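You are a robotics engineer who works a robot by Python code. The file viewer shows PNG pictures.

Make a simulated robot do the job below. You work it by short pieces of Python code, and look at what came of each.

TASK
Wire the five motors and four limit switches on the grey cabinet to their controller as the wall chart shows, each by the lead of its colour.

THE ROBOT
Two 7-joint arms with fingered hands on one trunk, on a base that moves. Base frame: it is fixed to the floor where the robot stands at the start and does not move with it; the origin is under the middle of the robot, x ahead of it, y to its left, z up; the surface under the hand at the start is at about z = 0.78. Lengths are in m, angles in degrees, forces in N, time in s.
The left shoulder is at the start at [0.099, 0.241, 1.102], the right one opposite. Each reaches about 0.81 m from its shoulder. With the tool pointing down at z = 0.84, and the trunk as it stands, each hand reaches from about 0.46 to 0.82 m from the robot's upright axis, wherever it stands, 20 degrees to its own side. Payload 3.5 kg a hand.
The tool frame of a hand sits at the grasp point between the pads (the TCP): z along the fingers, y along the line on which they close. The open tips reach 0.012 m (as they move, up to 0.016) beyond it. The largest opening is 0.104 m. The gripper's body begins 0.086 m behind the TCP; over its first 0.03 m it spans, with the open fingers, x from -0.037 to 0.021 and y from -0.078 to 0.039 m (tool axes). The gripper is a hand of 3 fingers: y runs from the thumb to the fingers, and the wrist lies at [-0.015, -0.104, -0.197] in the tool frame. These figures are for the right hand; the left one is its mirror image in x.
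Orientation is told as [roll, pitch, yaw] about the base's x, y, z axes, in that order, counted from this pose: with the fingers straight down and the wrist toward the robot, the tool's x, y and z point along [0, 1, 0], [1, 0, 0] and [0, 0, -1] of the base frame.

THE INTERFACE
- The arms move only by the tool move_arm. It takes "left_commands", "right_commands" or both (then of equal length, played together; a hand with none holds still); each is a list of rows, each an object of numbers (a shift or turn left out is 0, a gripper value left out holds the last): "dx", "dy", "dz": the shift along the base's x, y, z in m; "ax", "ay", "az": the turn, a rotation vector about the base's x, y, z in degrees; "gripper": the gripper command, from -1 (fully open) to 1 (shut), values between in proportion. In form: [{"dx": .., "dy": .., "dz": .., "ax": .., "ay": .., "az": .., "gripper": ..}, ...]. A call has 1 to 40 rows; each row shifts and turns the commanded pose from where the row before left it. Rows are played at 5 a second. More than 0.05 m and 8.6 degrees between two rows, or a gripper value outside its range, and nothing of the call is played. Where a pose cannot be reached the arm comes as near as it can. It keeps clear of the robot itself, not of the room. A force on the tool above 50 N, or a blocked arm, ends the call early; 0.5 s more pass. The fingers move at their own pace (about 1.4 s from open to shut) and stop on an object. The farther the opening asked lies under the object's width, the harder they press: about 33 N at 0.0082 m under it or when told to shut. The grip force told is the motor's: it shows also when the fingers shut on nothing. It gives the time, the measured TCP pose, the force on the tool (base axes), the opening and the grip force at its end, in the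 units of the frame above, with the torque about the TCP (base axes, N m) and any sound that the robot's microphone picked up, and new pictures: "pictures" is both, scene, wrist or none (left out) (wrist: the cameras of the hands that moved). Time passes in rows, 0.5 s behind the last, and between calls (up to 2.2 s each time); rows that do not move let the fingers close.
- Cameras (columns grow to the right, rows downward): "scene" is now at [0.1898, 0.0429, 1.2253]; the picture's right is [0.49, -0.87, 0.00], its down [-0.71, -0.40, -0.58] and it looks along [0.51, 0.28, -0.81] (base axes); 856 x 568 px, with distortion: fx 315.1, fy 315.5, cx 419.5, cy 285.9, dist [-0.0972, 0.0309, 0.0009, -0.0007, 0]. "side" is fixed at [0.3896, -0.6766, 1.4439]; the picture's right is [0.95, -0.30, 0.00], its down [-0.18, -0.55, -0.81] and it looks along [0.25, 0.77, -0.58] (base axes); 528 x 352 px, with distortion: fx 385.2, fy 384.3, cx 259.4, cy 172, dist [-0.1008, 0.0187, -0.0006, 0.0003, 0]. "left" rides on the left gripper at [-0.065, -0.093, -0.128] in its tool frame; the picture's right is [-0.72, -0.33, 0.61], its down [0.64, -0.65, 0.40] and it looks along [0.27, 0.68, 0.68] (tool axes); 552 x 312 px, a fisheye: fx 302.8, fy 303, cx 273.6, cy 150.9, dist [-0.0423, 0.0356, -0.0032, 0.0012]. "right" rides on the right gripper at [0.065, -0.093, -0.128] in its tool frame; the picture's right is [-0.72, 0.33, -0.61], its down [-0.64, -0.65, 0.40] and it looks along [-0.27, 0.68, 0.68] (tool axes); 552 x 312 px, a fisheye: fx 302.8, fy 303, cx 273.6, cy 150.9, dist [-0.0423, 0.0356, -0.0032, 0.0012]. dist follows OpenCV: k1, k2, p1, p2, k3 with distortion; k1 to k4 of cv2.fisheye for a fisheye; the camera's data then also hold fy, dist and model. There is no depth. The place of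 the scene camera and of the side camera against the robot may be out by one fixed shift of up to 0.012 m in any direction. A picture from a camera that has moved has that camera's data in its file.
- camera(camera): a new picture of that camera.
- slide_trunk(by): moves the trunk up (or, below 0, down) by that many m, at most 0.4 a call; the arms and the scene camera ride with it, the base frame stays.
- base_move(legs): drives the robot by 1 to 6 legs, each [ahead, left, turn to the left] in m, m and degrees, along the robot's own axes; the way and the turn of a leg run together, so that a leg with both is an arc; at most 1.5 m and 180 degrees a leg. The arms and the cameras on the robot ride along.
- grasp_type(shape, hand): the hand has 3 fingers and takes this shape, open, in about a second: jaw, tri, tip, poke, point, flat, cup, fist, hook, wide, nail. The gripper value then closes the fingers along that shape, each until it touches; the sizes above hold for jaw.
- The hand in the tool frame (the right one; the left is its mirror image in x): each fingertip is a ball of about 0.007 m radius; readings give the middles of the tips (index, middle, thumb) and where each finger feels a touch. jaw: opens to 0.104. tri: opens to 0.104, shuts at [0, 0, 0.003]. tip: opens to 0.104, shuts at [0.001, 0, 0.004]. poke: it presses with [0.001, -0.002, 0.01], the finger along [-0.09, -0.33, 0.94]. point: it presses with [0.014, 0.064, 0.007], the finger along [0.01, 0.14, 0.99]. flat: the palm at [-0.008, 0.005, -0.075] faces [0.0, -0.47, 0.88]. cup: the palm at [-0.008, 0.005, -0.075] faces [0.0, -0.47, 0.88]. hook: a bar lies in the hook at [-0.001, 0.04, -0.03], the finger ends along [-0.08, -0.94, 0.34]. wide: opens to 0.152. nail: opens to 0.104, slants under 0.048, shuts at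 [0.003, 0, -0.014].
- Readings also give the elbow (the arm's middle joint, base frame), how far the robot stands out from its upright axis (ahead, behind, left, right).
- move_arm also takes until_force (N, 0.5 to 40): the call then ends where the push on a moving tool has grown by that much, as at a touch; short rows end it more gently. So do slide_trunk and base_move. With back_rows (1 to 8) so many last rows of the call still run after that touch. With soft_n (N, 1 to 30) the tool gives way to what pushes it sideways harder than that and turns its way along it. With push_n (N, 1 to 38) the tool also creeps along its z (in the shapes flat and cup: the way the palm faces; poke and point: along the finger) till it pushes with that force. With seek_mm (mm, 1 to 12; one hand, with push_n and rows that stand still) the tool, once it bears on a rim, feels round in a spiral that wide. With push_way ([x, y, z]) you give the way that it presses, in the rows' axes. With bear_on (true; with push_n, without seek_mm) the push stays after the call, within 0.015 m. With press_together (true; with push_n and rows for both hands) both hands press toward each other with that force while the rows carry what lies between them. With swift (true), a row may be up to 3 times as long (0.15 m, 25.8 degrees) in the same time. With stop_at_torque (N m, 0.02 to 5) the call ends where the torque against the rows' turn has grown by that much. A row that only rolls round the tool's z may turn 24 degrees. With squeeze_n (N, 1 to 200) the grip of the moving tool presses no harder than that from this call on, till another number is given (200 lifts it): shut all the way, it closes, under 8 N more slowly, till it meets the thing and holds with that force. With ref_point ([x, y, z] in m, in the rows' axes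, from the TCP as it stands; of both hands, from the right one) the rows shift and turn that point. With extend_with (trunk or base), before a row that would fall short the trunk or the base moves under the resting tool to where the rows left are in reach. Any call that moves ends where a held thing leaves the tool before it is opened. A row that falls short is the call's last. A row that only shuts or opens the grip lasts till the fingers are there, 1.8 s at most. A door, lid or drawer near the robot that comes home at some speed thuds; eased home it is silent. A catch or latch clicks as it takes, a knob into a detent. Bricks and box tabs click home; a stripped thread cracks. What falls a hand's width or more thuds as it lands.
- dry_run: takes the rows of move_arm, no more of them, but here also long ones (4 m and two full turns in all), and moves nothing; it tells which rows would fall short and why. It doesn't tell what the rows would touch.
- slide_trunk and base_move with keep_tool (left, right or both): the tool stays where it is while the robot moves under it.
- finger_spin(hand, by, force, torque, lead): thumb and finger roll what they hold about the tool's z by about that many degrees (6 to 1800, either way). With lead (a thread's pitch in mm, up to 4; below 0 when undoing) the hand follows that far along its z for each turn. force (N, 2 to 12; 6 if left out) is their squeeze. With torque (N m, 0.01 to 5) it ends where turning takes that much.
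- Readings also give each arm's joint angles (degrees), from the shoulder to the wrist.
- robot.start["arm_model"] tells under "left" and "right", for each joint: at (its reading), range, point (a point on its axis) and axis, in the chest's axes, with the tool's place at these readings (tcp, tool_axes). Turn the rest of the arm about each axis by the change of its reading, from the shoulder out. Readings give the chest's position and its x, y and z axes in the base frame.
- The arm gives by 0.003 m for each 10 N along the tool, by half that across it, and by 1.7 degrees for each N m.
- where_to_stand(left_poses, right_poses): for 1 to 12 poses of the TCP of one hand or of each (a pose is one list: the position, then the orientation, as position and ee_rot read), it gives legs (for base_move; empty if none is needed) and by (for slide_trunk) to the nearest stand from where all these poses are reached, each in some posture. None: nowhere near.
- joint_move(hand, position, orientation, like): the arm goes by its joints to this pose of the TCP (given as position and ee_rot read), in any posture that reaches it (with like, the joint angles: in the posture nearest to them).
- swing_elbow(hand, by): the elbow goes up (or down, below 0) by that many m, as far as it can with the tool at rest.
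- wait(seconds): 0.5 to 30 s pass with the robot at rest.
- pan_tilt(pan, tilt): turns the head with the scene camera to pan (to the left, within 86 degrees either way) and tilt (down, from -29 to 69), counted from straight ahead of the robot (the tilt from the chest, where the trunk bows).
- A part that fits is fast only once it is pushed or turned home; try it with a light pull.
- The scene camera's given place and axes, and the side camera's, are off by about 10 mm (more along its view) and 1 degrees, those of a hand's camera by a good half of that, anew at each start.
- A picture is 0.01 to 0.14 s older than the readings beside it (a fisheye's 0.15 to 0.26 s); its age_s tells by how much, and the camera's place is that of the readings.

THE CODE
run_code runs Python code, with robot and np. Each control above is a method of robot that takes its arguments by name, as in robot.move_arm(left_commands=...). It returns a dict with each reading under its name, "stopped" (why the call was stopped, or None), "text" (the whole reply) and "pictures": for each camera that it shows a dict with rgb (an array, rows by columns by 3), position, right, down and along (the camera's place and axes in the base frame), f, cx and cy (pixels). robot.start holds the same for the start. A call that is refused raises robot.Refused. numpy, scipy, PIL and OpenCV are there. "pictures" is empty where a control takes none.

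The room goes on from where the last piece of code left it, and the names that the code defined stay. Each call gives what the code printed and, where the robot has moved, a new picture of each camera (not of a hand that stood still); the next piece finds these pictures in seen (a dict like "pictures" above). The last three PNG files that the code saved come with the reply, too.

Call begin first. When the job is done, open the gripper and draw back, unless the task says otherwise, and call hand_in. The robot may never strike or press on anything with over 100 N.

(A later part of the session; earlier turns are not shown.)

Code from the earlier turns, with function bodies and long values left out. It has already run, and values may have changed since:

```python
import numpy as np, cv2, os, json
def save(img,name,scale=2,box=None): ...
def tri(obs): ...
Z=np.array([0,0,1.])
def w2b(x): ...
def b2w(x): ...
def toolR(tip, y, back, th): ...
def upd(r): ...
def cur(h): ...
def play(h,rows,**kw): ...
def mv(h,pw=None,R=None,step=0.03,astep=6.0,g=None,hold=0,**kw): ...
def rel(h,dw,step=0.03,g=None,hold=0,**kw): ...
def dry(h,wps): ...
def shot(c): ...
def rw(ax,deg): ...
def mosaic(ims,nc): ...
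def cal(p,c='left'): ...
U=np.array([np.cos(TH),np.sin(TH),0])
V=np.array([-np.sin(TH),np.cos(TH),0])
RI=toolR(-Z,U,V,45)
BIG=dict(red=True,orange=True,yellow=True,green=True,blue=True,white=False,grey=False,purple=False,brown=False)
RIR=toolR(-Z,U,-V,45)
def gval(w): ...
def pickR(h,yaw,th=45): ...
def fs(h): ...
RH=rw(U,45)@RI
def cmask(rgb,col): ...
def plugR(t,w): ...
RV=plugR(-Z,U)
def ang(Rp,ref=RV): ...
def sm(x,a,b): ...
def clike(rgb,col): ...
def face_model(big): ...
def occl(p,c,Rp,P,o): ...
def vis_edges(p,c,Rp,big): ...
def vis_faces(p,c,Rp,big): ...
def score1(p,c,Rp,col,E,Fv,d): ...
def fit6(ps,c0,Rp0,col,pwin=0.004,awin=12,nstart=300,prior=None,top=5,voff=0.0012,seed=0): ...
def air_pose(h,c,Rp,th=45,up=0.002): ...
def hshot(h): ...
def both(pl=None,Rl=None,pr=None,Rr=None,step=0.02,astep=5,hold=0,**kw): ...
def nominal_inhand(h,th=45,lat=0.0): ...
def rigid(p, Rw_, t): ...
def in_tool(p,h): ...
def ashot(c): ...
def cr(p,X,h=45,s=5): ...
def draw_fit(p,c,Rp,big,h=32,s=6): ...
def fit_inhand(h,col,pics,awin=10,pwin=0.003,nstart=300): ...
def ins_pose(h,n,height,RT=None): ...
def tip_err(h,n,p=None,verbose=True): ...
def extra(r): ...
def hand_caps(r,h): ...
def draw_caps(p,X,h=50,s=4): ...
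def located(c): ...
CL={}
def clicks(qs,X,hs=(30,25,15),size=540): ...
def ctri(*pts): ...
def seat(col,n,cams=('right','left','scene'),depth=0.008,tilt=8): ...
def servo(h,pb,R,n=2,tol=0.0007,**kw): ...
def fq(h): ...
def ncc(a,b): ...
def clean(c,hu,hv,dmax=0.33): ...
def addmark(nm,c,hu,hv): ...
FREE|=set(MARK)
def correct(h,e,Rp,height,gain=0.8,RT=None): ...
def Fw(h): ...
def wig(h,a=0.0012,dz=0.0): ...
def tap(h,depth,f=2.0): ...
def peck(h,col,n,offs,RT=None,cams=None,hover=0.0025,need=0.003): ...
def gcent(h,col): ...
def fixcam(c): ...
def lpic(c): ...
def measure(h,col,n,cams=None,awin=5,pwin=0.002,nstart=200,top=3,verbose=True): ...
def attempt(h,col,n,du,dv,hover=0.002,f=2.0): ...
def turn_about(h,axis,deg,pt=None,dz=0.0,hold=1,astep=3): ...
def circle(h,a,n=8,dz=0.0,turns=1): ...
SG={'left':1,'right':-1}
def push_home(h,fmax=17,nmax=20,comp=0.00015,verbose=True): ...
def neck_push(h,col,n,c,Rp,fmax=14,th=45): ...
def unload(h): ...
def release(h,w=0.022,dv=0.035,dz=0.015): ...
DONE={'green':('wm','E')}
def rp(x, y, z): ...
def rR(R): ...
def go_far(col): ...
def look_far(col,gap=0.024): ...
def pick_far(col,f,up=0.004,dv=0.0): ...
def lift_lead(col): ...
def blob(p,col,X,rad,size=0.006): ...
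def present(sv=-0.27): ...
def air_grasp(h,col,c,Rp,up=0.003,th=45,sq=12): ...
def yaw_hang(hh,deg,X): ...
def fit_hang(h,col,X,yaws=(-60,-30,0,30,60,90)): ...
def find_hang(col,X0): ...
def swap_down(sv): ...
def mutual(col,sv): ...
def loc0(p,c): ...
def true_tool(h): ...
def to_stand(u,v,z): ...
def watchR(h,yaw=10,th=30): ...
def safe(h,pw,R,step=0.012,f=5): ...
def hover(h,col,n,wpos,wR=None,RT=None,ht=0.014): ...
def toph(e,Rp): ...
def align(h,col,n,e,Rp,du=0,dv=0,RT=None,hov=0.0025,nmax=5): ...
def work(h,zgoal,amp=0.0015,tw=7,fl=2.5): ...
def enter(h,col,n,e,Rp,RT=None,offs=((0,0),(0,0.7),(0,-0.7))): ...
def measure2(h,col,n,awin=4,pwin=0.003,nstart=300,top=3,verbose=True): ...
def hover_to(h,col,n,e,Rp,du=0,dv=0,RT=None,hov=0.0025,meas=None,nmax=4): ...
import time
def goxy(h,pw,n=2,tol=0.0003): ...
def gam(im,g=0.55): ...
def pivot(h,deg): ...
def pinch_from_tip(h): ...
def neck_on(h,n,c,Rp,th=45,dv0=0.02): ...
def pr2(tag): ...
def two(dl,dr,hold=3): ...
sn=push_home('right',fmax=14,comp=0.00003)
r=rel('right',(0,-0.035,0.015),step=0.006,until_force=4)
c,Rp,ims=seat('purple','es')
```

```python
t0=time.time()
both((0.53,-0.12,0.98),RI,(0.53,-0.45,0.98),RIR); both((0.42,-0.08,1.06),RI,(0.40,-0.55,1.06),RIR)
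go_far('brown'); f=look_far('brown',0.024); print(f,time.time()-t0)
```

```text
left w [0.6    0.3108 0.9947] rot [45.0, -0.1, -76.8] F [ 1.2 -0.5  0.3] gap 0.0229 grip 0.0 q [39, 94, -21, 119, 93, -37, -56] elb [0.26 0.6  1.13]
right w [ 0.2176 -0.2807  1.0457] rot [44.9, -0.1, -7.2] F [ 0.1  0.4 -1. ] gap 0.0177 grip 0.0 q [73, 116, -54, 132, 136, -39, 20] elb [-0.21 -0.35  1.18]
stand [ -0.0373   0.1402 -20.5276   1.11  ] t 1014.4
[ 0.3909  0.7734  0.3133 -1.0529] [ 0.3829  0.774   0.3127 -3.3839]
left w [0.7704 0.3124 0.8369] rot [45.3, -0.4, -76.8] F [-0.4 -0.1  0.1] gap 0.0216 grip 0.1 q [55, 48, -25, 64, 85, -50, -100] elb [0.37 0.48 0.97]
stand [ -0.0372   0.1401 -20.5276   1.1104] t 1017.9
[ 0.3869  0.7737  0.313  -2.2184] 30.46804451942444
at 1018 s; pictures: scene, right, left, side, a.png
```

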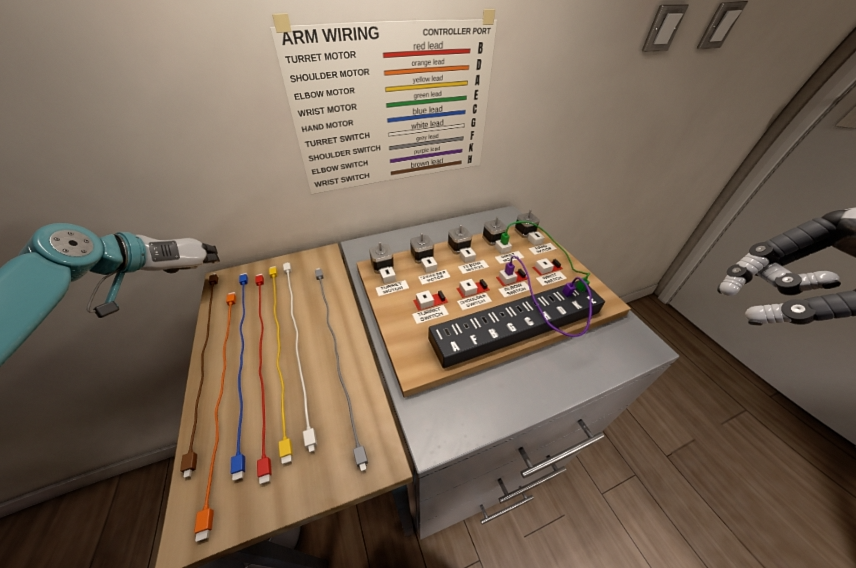

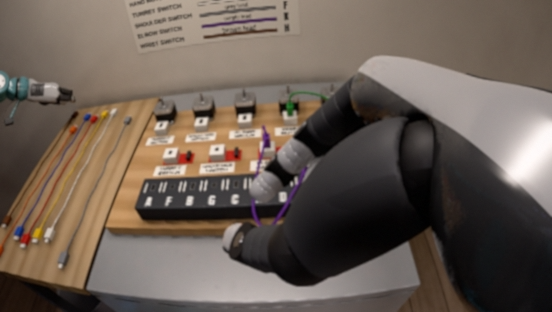

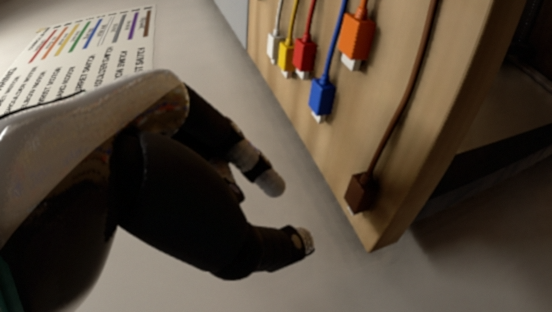

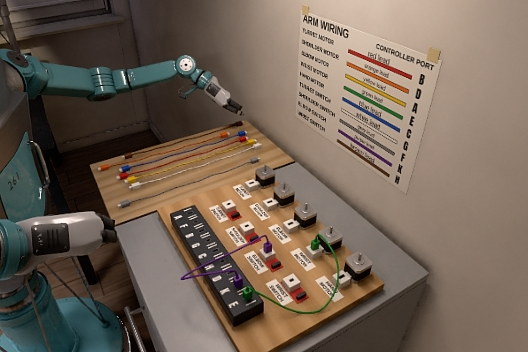

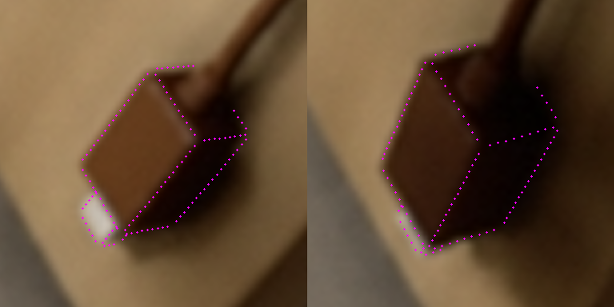

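```python
ok=pick_far('brown',f,up=0.004,dv=0); print(ok); fq('left')
p=ashot('left'); tp,tR=cur('left'); save(gam(cr(p,tp,60,5),0.7),'m.png',1)
```

```text
left p [0.7677 0.3146 0.7912] F [ 0.5 -0.4  1.2] gap 0.0247 grip 0.0 tips [-0.0002, 0.0184, 0.0036] [0.0001, -0.0197, 0.0012] touch [[-0.0025, 0.0209, 0.0134], None, None]
left p [0.7676 0.3133 0.8073] F [0.  0.  0.5] gap 0.01 grip 4.8 tips [-0.0003, 0.011, 0.0037] [0.0, -0.0153, 0.0031] touch [[-0.0011, 0.0057, 0.0041], None, [0.0006, -0.009, 0.0039]]
True
[0.7676 0.3133 0.8073] F [0.  0.  0.5] gap 0.01 grip 4.8 x -0.0003 0.0
at 1026 s; pictures: scene, left, side, m.png
```

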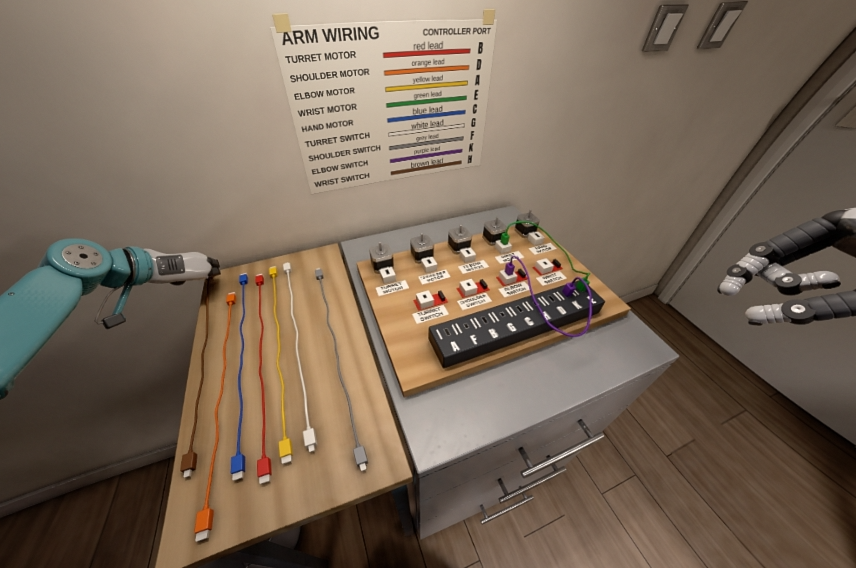

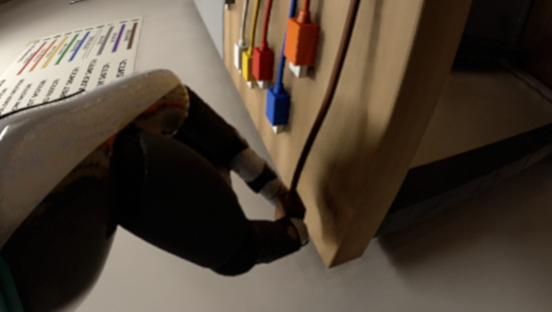

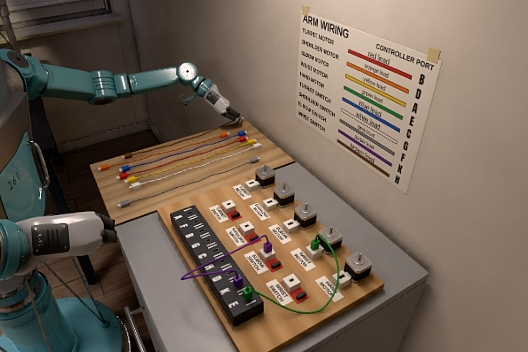

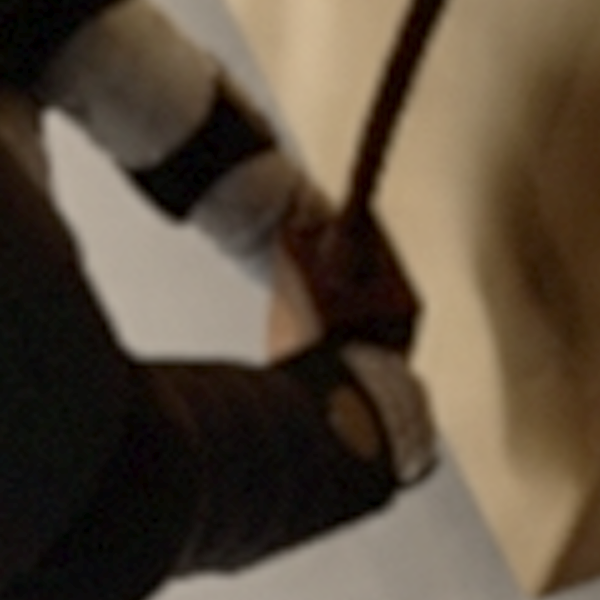

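```python
t0=time.time(); lift_lead('brown'); present(sv=-0.27); fq('left'); print(time.time()-t0)
```

```text
left p [0.5004 0.2925 1.2898] F [-0.7  0.2  0.4] gap 0.01 grip 4.2 tips [-0.0003, 0.011, 0.0037] [0.0, -0.0153, 0.0031] touch [[-0.001, 0.0062, 0.0037], None, [0.0, -0.0093, 0.0028]]
left w [ 0.3321 -0.1702  1.2802] rot [0.2, 0.0, 13.2] F [-0.6 -0.8 -0.5] gap 0.0113 grip 4.4 q [101, 25, -63, 98, 64, -106, 63] elb [0.15 0.07 1.34]
right w [ 0.3303 -0.4196  0.9802] rot [45.1, 0.2, 13.2] F [0.3 0.8 0.4] gap 0.0293 grip 0.0 q [43, 53, -58, 103, 62, -30, 58] elb [ 0.01 -0.74  1.15]
stand [-0.1766 -0.2718  0.2724  1.292 ] t 1059.4
[ 0.3321 -0.1702  1.2802] F [ 0.  -0.  -0.2] gap 0.0113 grip 4.4 x -0.0013 -0.0007 
57.94737672805786
at 1059 s; pictures: scene, right, left, side
```

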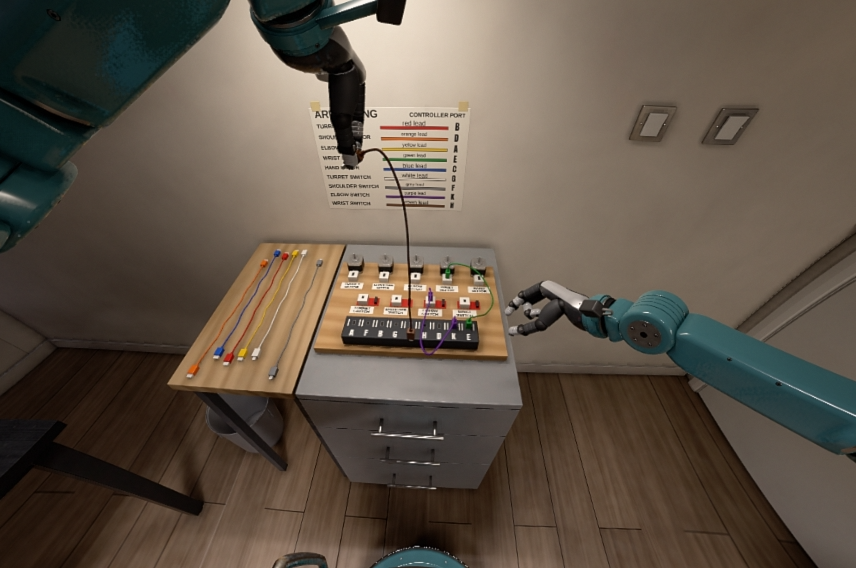

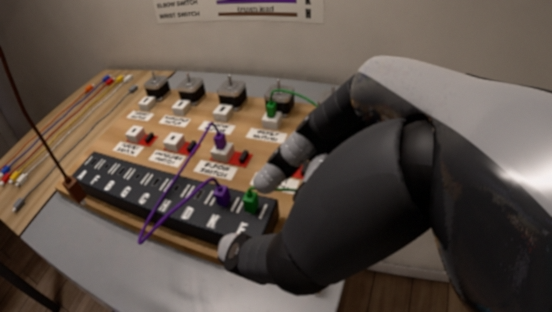

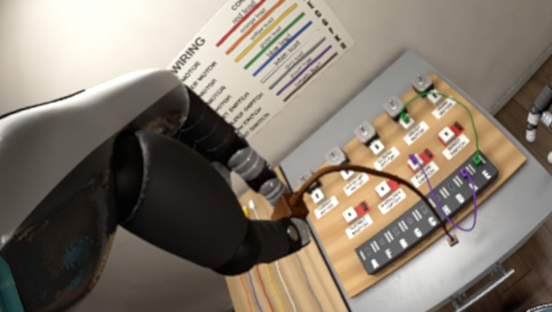

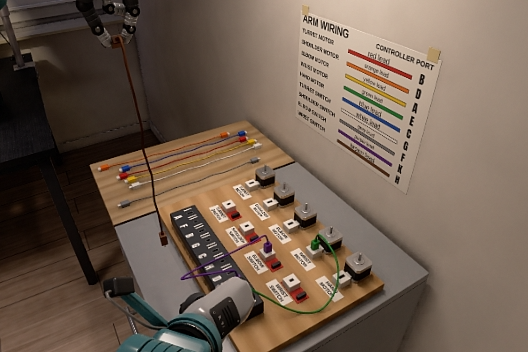

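```python
CL['hh']='right'
ps=[cal(shot(c),c) for c in ('right','scene','left')]
X,res=tri([(ps[0],np.array([75,190.])),(ps[1],np.array([411,335.])),(ps[2],np.array([453,241.]))]); print(b2w(X),res,b2w(X-cur('left')[0]))
c,Rp,ims=fit_hang('right','brown',X); save(mosaic(ims,2),'m.png',1.5)
```

```text
[ 0.3245 -0.2338  0.9334] [array([0.3, 0.7]), array([-0.2, -0.6]), array([0.3, 0.3])] [-0.0075 -0.0636 -0.3468]
[ 0.3267 -0.2316  0.9322] [ 3.2 -5.  81.4] [(0.333, 81.4), (0.333, 81.4), (0.332, -98.1), (0.118, -8.9)] [1.4 1.3]
at 1063 s; pictures: scene, right, side, m.png
```

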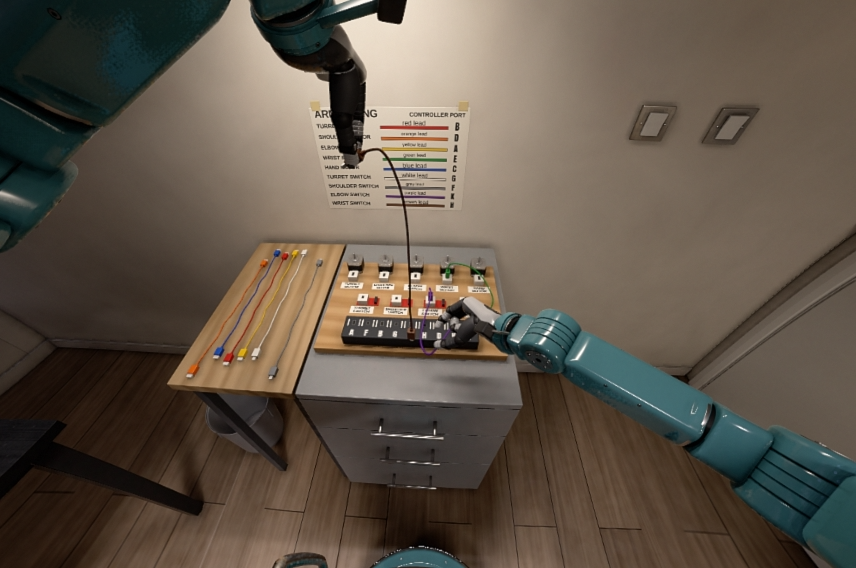

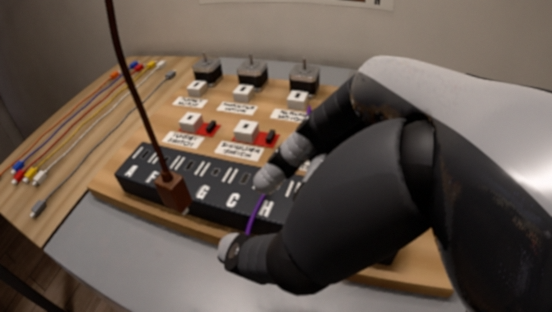

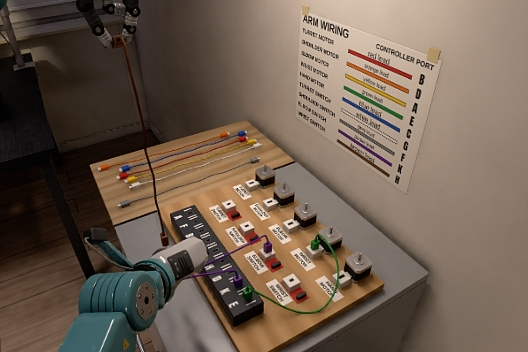

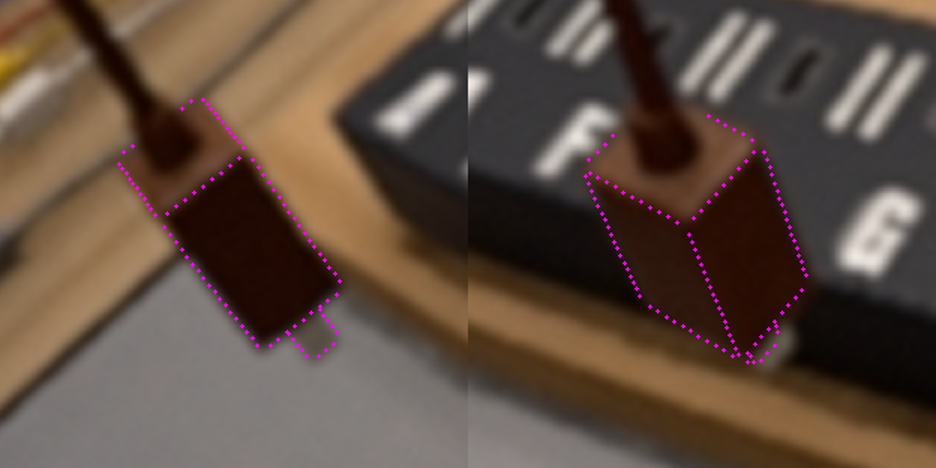

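```python
for yaw in (-99,-80,-60,-45,-9,30,45):
    for cw in (b2w(c),b2w(c)+[0.06,-0.10,0]):
        Rq=rw(Z,yaw)@RV; pg,Rg=air_pose('right',w2b(cw),Rq,45,0.003)
        side=Rg@np.array([0,0,-1.]); side[2]=0; side/=np.linalg.norm(side)
        t=dry('right',[(b2w(pg+0.05*side),Rg),(b2w(pg),Rg)])['text']
        print(yaw,cw.round(2),t[:160].replace('\n',' | '))
```

```text
-99 [ 0.33 -0.23  0.93] right hand would fall short: row 3, 4 (row 3: the arm would meet the robot's body; short by 0.013 m and 15.0 degrees; the last pose is in reach with the trunk m
-99 [ 0.39 -0.33  0.93] every row is in reach | right fingertips at the last pose, as now bent (base frame): [[0.453, -0.255, 0.934], [0.409, -0.233, 0.964], [0.449, -0.21, 0.935]]
-80 [ 0.33 -0.23  0.93] every row is in reach | right fingertips at the last pose, as now bent (base frame): [[0.378, -0.17, 0.934], [0.33, -0.163, 0.964], [0.36, -0.129, 0.935]]
-80 [ 0.39 -0.33  0.93] every row is in reach | right fingertips at the last pose, as now bent (base frame): [[0.46, -0.253, 0.934], [0.411, -0.247, 0.964], [0.442, -0.212, 0.935]]
-60 [ 0.33 -0.23  0.93] every row is in reach | right fingertips at the last pose, as now bent (base frame): [[0.384, -0.166, 0.934], [0.336, -0.176, 0.964], [0.353, -0.133, 0.935]]
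-60 [ 0.39 -0.33  0.93] every row is in reach | right fingertips at the last pose, as now bent (base frame): [[0.466, -0.249, 0.934], [0.418, -0.26, 0.964], [0.435, -0.217, 0.935]]
-45 [ 0.33 -0.23  0.93] every row is in reach | right fingertips at the last pose, as now bent (base frame): [[0.388, -0.161, 0.934], [0.344, -0.184, 0.964], [0.349, -0.138, 0.935]]
-45 [ 0.39 -0.33  0.93] every row is in reach | right fingertips at the last pose, as now bent (base frame): [[0.469, -0.245, 0.934], [0.426, -0.268, 0.964], [0.431, -0.222, 0.935]]
-9 [ 0.33 -0.23  0.93] every row is in reach | right fingertips at the last pose, as now bent (base frame): [[0.391, -0.149, 0.934], [0.369, -0.193, 0.964], [0.346, -0.153, 0.935]]
-9 [ 0.39 -0.33  0.93] every row is in reach | right fingertips at the last pose, as now bent (base frame): [[0.473, -0.232, 0.934], [0.451, -0.277, 0.964], [0.428, -0.236, 0.935]]
30 [ 0.33 -0.23  0.93] every row is in reach | right fingertips at the last pose, as now bent (base frame): [[0.386, -0.136, 0.934], [0.397, -0.184, 0.964], [0.353, -0.167, 0.935]]
30 [ 0.39 -0.33  0.93] every row is in reach | right fingertips at the last pose, as now bent (base frame): [[0.467, -0.22, 0.934], [0.478, -0.268, 0.964], [0.435, -0.251, 0.935]]
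45 [ 0.33 -0.23  0.93] every row is in reach | right fingertips at the last pose, as now bent (base frame): [[0.382, -0.132, 0.934], [0.404, -0.176, 0.964], [0.358, -0.171, 0.935]]
45 [ 0.39 -0.33  0.93] right hand would fall short: row 2, 3 (row 2: the arm is stretched; short by 0.027 m and 9.0 degrees; the last pose is in reach with the trunk moved by -0.1 m;
at 1063 s; pictures: scene, side
```

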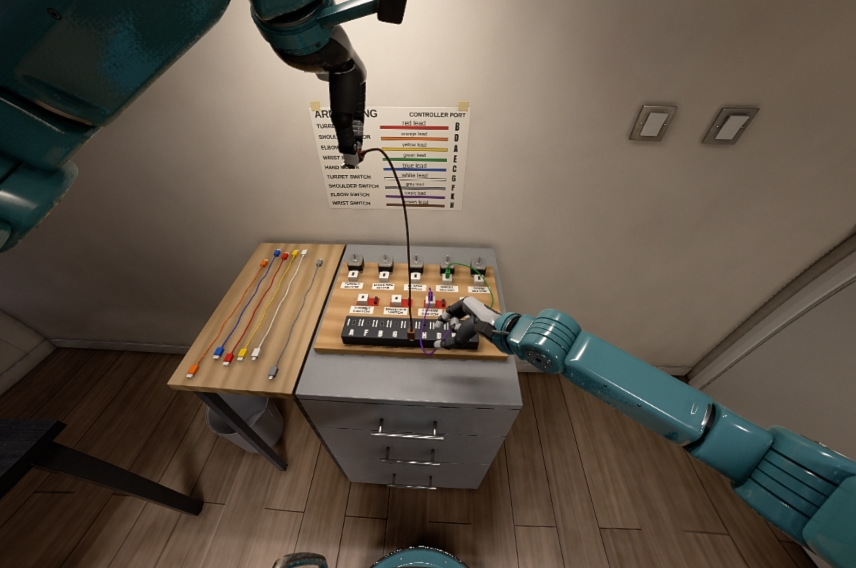

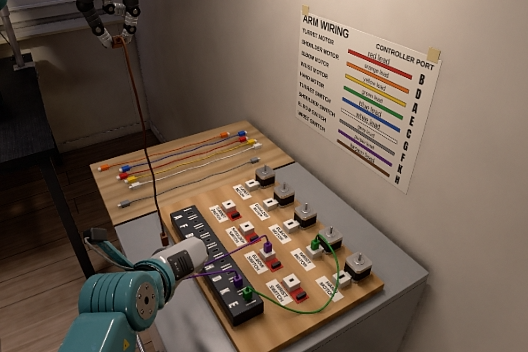

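```python
def fit_hang2(h,col,X,yaw0,Rp0=None,th=45):
    xw=b2w(X); ps=[]; sg=SG[h]; Y=rw(Z,yaw0); Rh=toolR(-Z,U,sg*V,th); s2=-np.sign(yaw0) if abs(yaw0)>40 else -sg
    for off,R in(((0.012*(-s2*sg),sg*0.055,0.0),rw(Z,s2*25)@rw(U,-sg*18)@Rh),((0.0,sg*0.055,0.005),Rh)):
        pw=xw+b2w(Y@w2b(off)); d=dry(h,[(pw,Y@R)])['text']
        if not d.startswith('every'): print(d[:150]); continue
        mv(h,pw,Y@R,hold=3); ps.append(hshot(h))
    out=[]
    for y in (yaw0-20,yaw0,yaw0+20):
        o=fit6(ps,X,rw(Z,y)@RV,col,pwin=0.005,awin=12,nstart=350,top=2); out.append((o[3][0][0],o))
    out.sort(key=lambda a:-a[0]); c,Rp,cs,res=out[0][1]
    if Rp[:,1]@(Y@U)<0: Rp=Rp*np.array([1,-1,-1])
    print(b2w(c),ang(Rp),[(o[0],float(ang(o[1][1])[2])) for o in out[:4]],res[0][1][6:])
    return c,Rp,[draw_fit(p,c_,Rp,BIG[col],39,4) for p,c_ in zip(ps,cs)]
sh=np.array([0.05,-0.10,0.025]); cw=b2w(c)+sh
Rg=rw(Z,-80)@RIR
mv('right',(0.30,-0.40,0.99),rw(Z,-30)@RIR)
print(safe('right',cw+[-0.10,-0.03,0.02],Rg))
rel('left',sh,step=0.006,hold=1); upd(robot.wait(seconds=8))
X=c+w2b(sh)
ps=[cal(shot(k),k) for k in ('right','scene')]; save(mosaic([cr(p,X,50,5) for p in ps],2),'m.png',1)
```

```text
True
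at 1080 s; pictures: scene, right, left, side, m.png
```

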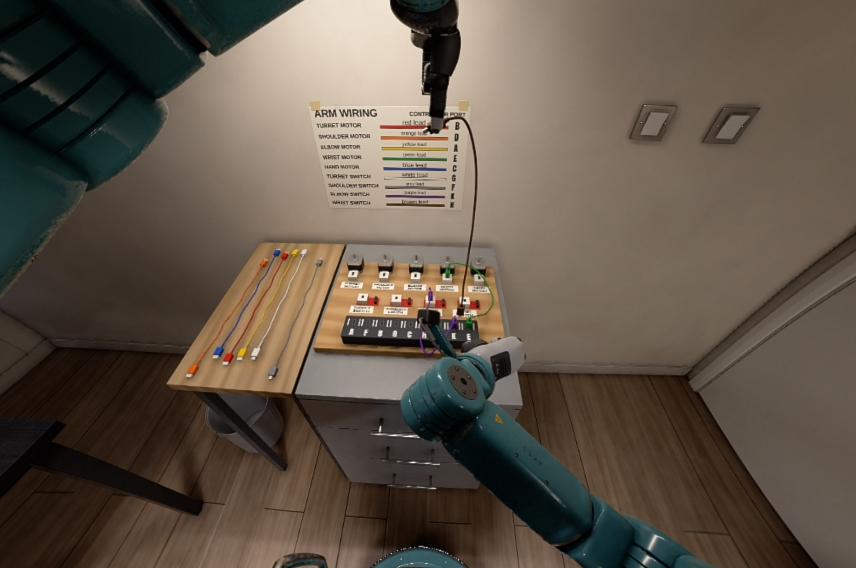

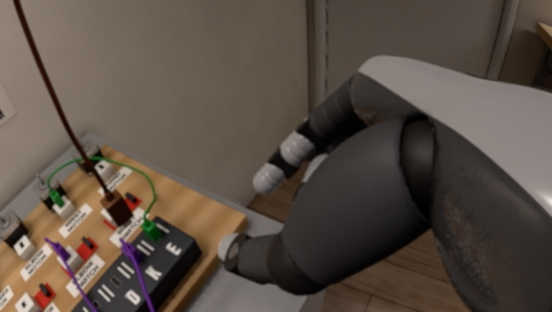

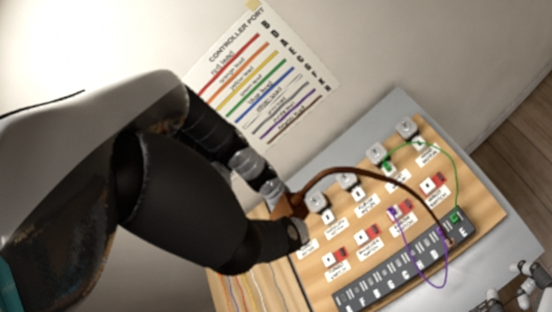

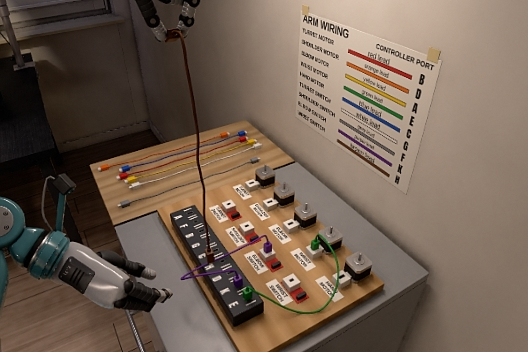

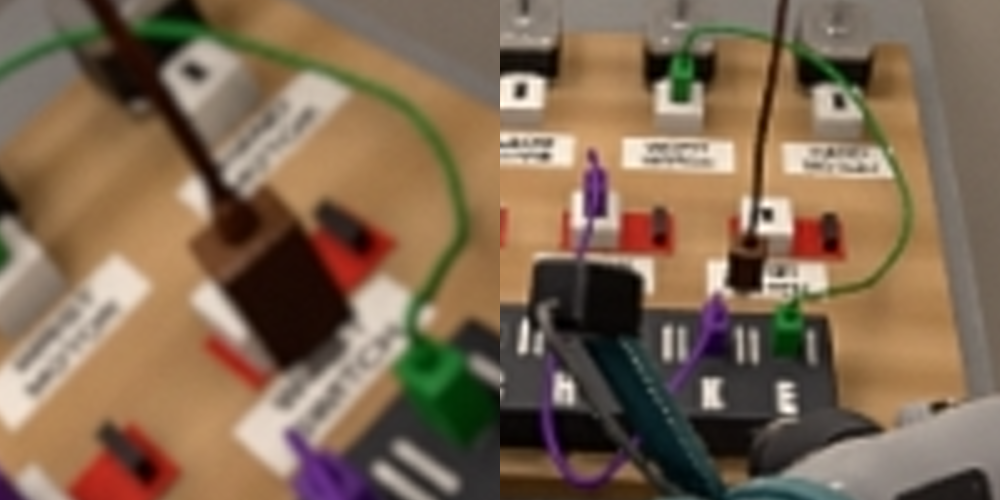

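```python
c,Rp,ims=fit_hang2('right','brown',X,-99)
ok,ims2=air_grasp('right','brown',c,Rp,up=0.005,th=42); print(ok); save(mosaic(ims+ims2,5),'m.png',1)
```

```text
[ 0.3758 -0.3331  0.9515] [   1.7   -4.8 -100.6] [(0.395, -100.6), (0.393, -100.8), (0.393, -100.9)] [0.6 1.4]
near [-1.5 -1.1 -0.9] [ -0.2  -4.7 -99.3] 0.364
err mm [ 0.3 -0.2  1.2] 0.206
right p [ 0.3719 -0.3337  0.9571] F [-0.5  0.2 -0.2] gap 0.0087 grip 11.6 tips [0.0015, 0.0109, 0.0041] [0.0004, -0.0141, 0.0034] touch [[0.0008, 0.0065, 0.0045], None, [-0.0005, -0.008, 0.0042]]
True
at 1091 s; pictures: scene, right, side, m.png
```

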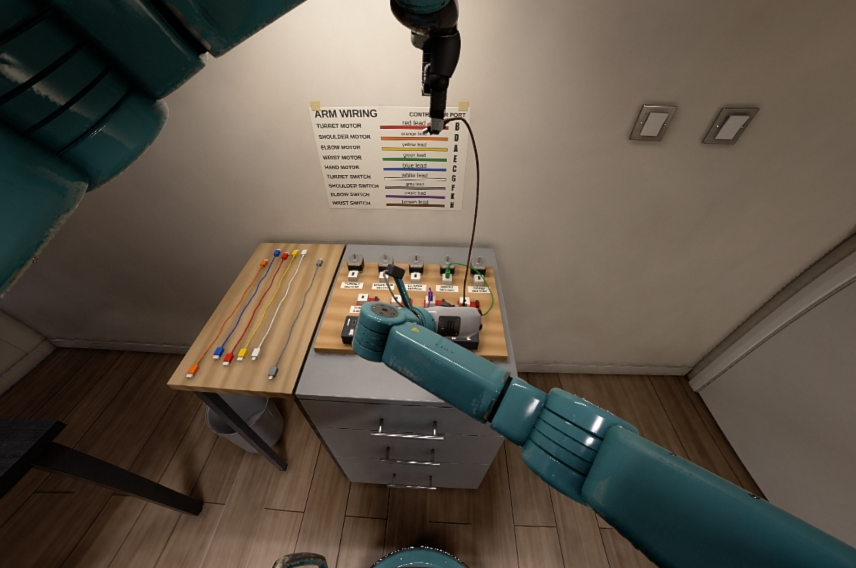

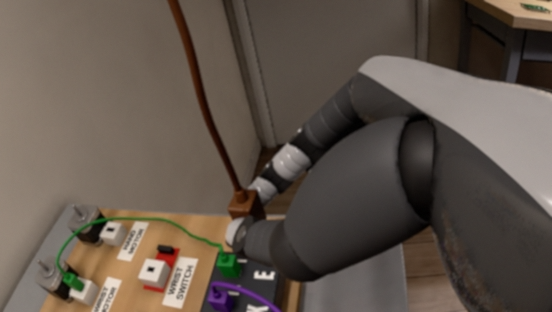

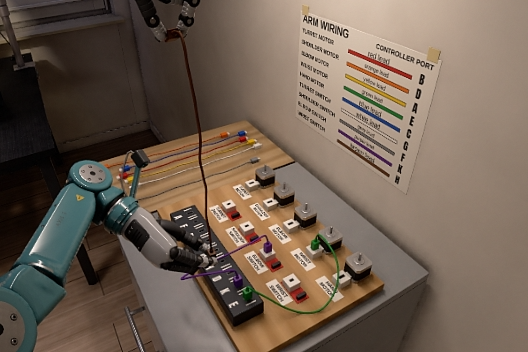

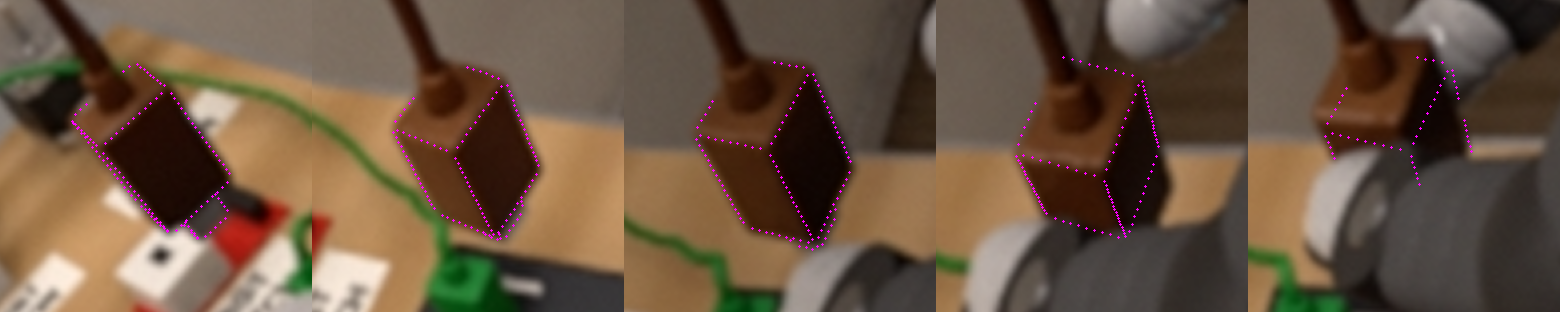

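```python
sv=-0.27
both((0.36,-0.22,1.28),RH,(0.35,-0.35,1.0),rw(Z,-50)@RIR,step=0.015,astep=4)
both((0.33,-0.18,1.26),RH,(0.32,-0.36,1.02),RIR,step=0.015,astep=4); fq('right'); fq('left')
swap_down(sv)
```

```text
[ 0.3198 -0.3585  1.0203] F [ 1.3 -0.3 -1.1] gap 0.0087 grip 11.6 x 0.0015 0.0008 
[ 0.3309 -0.1807  1.2598] F [-0.4 -0.2  0.4] gap 0.0095 grip 4.6 x -0.0015 -0.0008 
right p [ 0.298  -0.3597  1.2893] F [ 0.5  0.1 -0.1] gap 0.0084 grip 12.0 tips [0.0015, 0.0109, 0.0041] [0.0012, -0.0138, 0.0031] touch [[0.0011, 0.007, 0.0036], None, [0.001, -0.0083, 0.0026]]
right p [ 0.2979 -0.3599  1.2891] F [ 0.1 -0.1 -0.2] gap 0.0093 grip 12.1 tips [0.0015, 0.0109, 0.0041] [0.0012, -0.0142, 0.0017] touch [[0.0013, 0.0071, 0.0043], None, [0.0008, -0.0082, 0.0027]]
at 1117 s; pictures: scene, right, left, side
```

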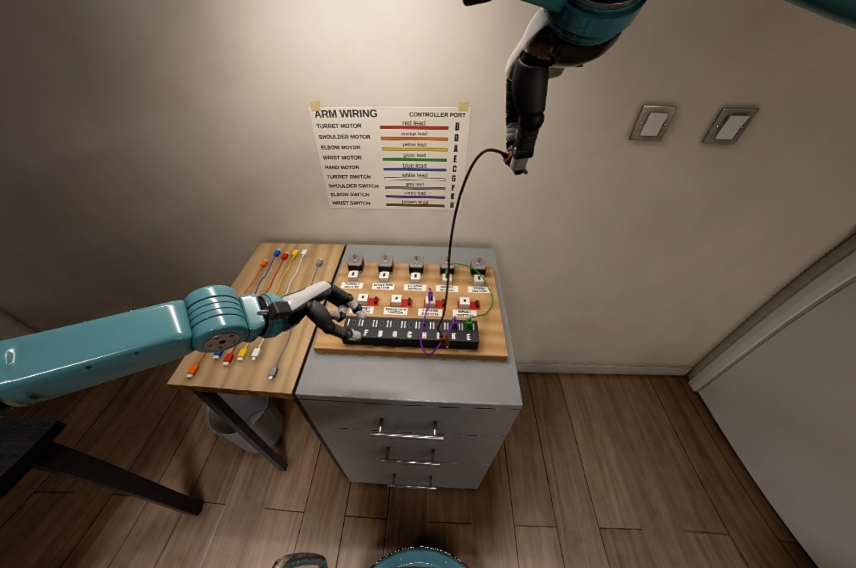

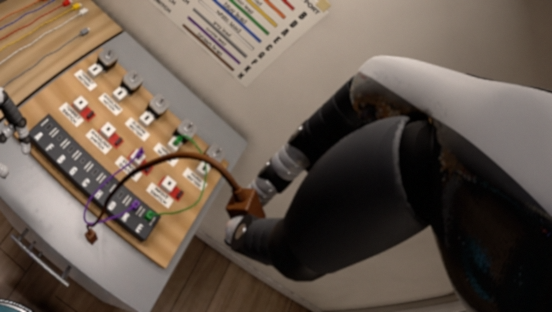

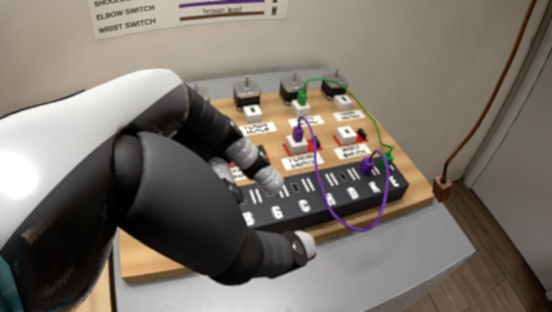

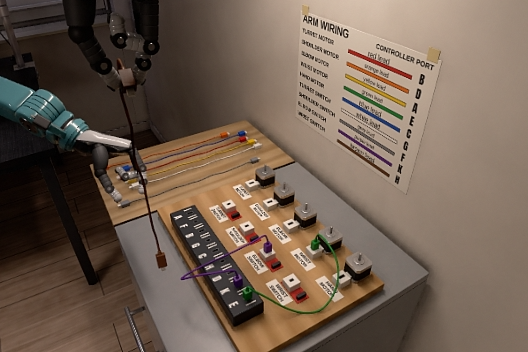

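```python
def hang_click(**kw):
    obs=[(cal(shot(k),k),np.array(v,float)) for k,v in kw.items()]
    X,res=tri(obs); print(b2w(X),[r_.round(1) for r_ in res]); return X
X=hang_click(left=(443,190),scene=(443,342),right=(91,237))
c,Rp,ims=fit_hang('left','brown',X); save(mosaic(ims,2),'m.png',1.2)
```

```text
[ 0.3005 -0.2968  0.949 ] [array([-0.7,  1.5]), array([ 0.9, -1.2]), array([-0.9,  0.3])]
[ 0.3021 -0.3017  0.9482] [-25.5  -0.3  -4.3] [(0.227, -4.3), (0.22, -4.5), (0.088, 92.3), (0.088, 91.4)] [-1.   0.1]
at 1122 s; pictures: scene, left, side, m.png
```

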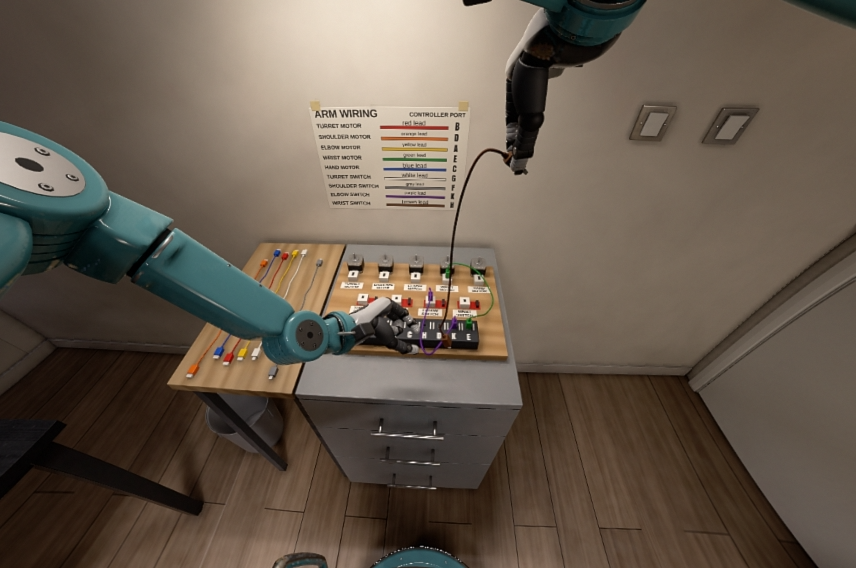

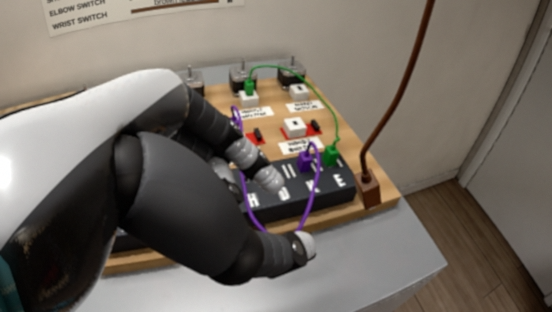

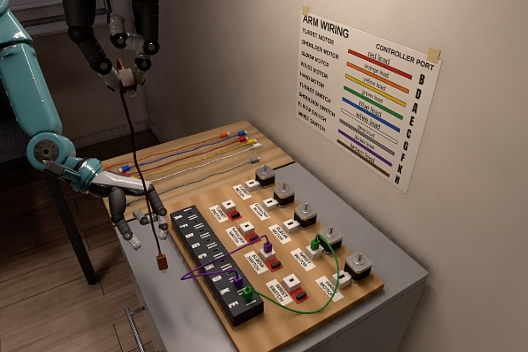

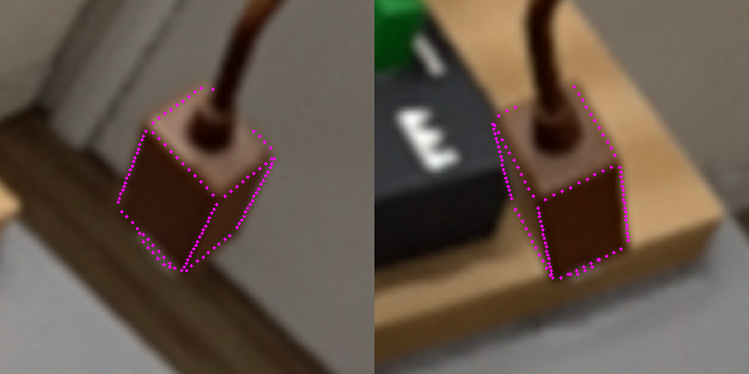

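```python
ok,ims2=air_grasp('left','brown',c,Rp,up=0.005,th=38); print(ok)
if ok:
    ims=mutual('brown',sv); print(pinch_from_tip('left'),pinch_from_tip('right'))
    save(mosaic(ims2+ims,3),'m.png',1)
```

```text
near [ 1.3 -1.4 -1.2] [-26.9  -0.6  -4.3] 0.351
err mm [ 1.7 -0.5 -0.7] 0.335
left p [ 0.3028 -0.299   0.9499] F [-0.2 -0.2  0.2] gap 0.0118 grip 12.0 tips [-0.0022, 0.0089, 0.0041] [0.0001, -0.0144, 0.0021] touch [[-0.0018, 0.0049, 0.003], None, [-0.0001, -0.0102, 0.0032]]
True
left in hand: centre (uvz mm from TCP) [-0.1 -0.7 -1.4] angles [ 8.5  5.2 -6.9] tip [ -1.7   2.2 -20.6] [0.064, 0.063, 0.063, 0.032] [ 0.1 -0.9  0.7 -0.1]
right in hand: centre (uvz mm from TCP) [-0.5  4.5 -5.4] angles [-9.4 -1.5  4.9] tip [  0.1   1.4 -24.6] [0.194, 0.194, 0.192, 0.19] [ 1.2 -1.1 -0.6 -1. ]
19.06434852135833 22.285112651029234
at 1137 s; pictures: scene, right, left, side, m.png
```

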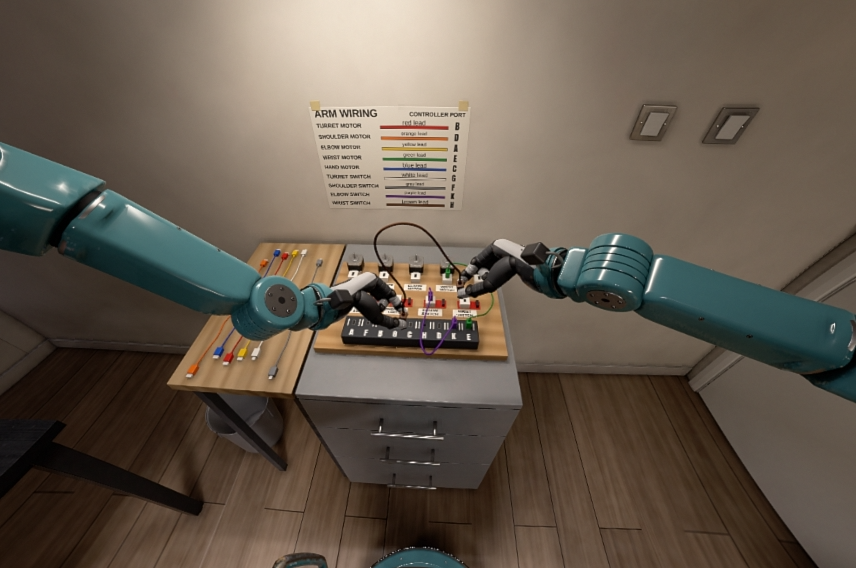

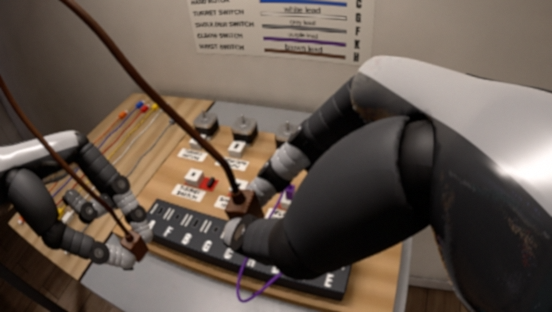

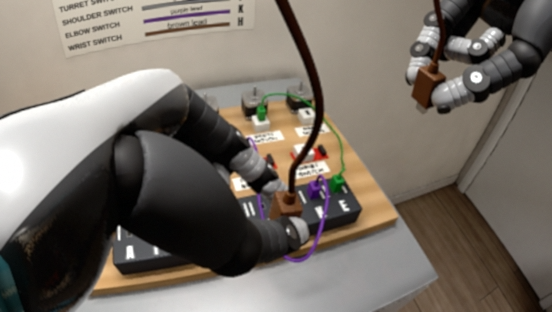

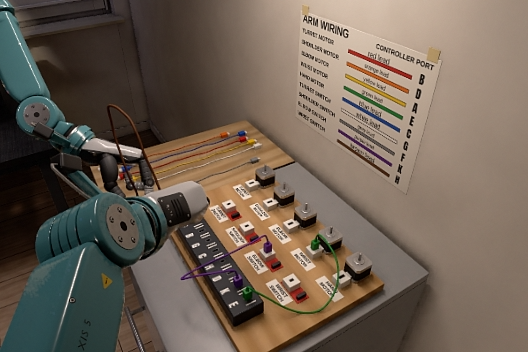

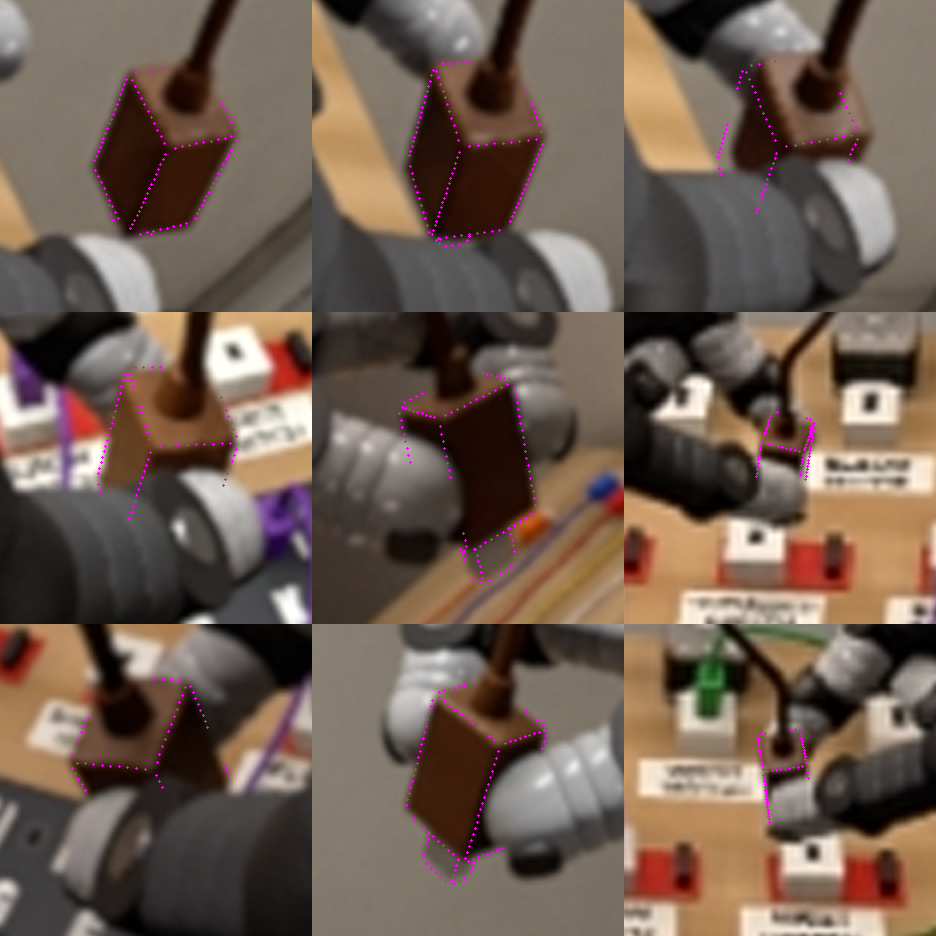

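```python
to_stand(-0.07,-0.305,1.19); fq('left'); fq('right')
both((0.40,-0.20,0.96),watchR('left'),(0.42,-0.39,0.96),watchR('right'),hold=3)
```

```text
!! left off by [ 0.0043 -0.0171 -0.0595] 0.6
!! right off by [ 0.0141  0.0149 -0.0215] 0.3
!! left off by [ 0.0222 -0.0098 -0.0651] 1.5
!! right off by [ 0.0231  0.0113 -0.0243] 0.1
left w [ 0.401  -0.2367  1.014 ] rot [-46.6, -0.8, 12.0] F [ 0.4 -0.5  1. ] gap 0.0102 grip 12.0 q [123, 37, -147, 122, 163, 26, 5] elb [0.22 0.1  1.33]
right w [ 0.3999 -0.3741  1.0538] rot [45.1, 0.0, 13.3] F [-0.4  0.6 -0.8] gap 0.0091 grip 11.5 q [70, 54, -72, 126, 47, -46, 95] elb [ 0.17 -0.77  1.16]
stand [-0.0715 -0.3074  0.0724  1.2408] t 1143.7
[ 0.401  -0.2367  1.014 ] F [ 0.4 -0.5  1. ] gap 0.0102 grip 12.0 x -0.0006 -0.0003 
[ 0.3999 -0.3741  1.0538] F [-0.4  0.6 -0.8] gap 0.0091 grip 11.5 x 0.0007 -0.0013
at 1146 s; pictures: scene, right, left, side
```

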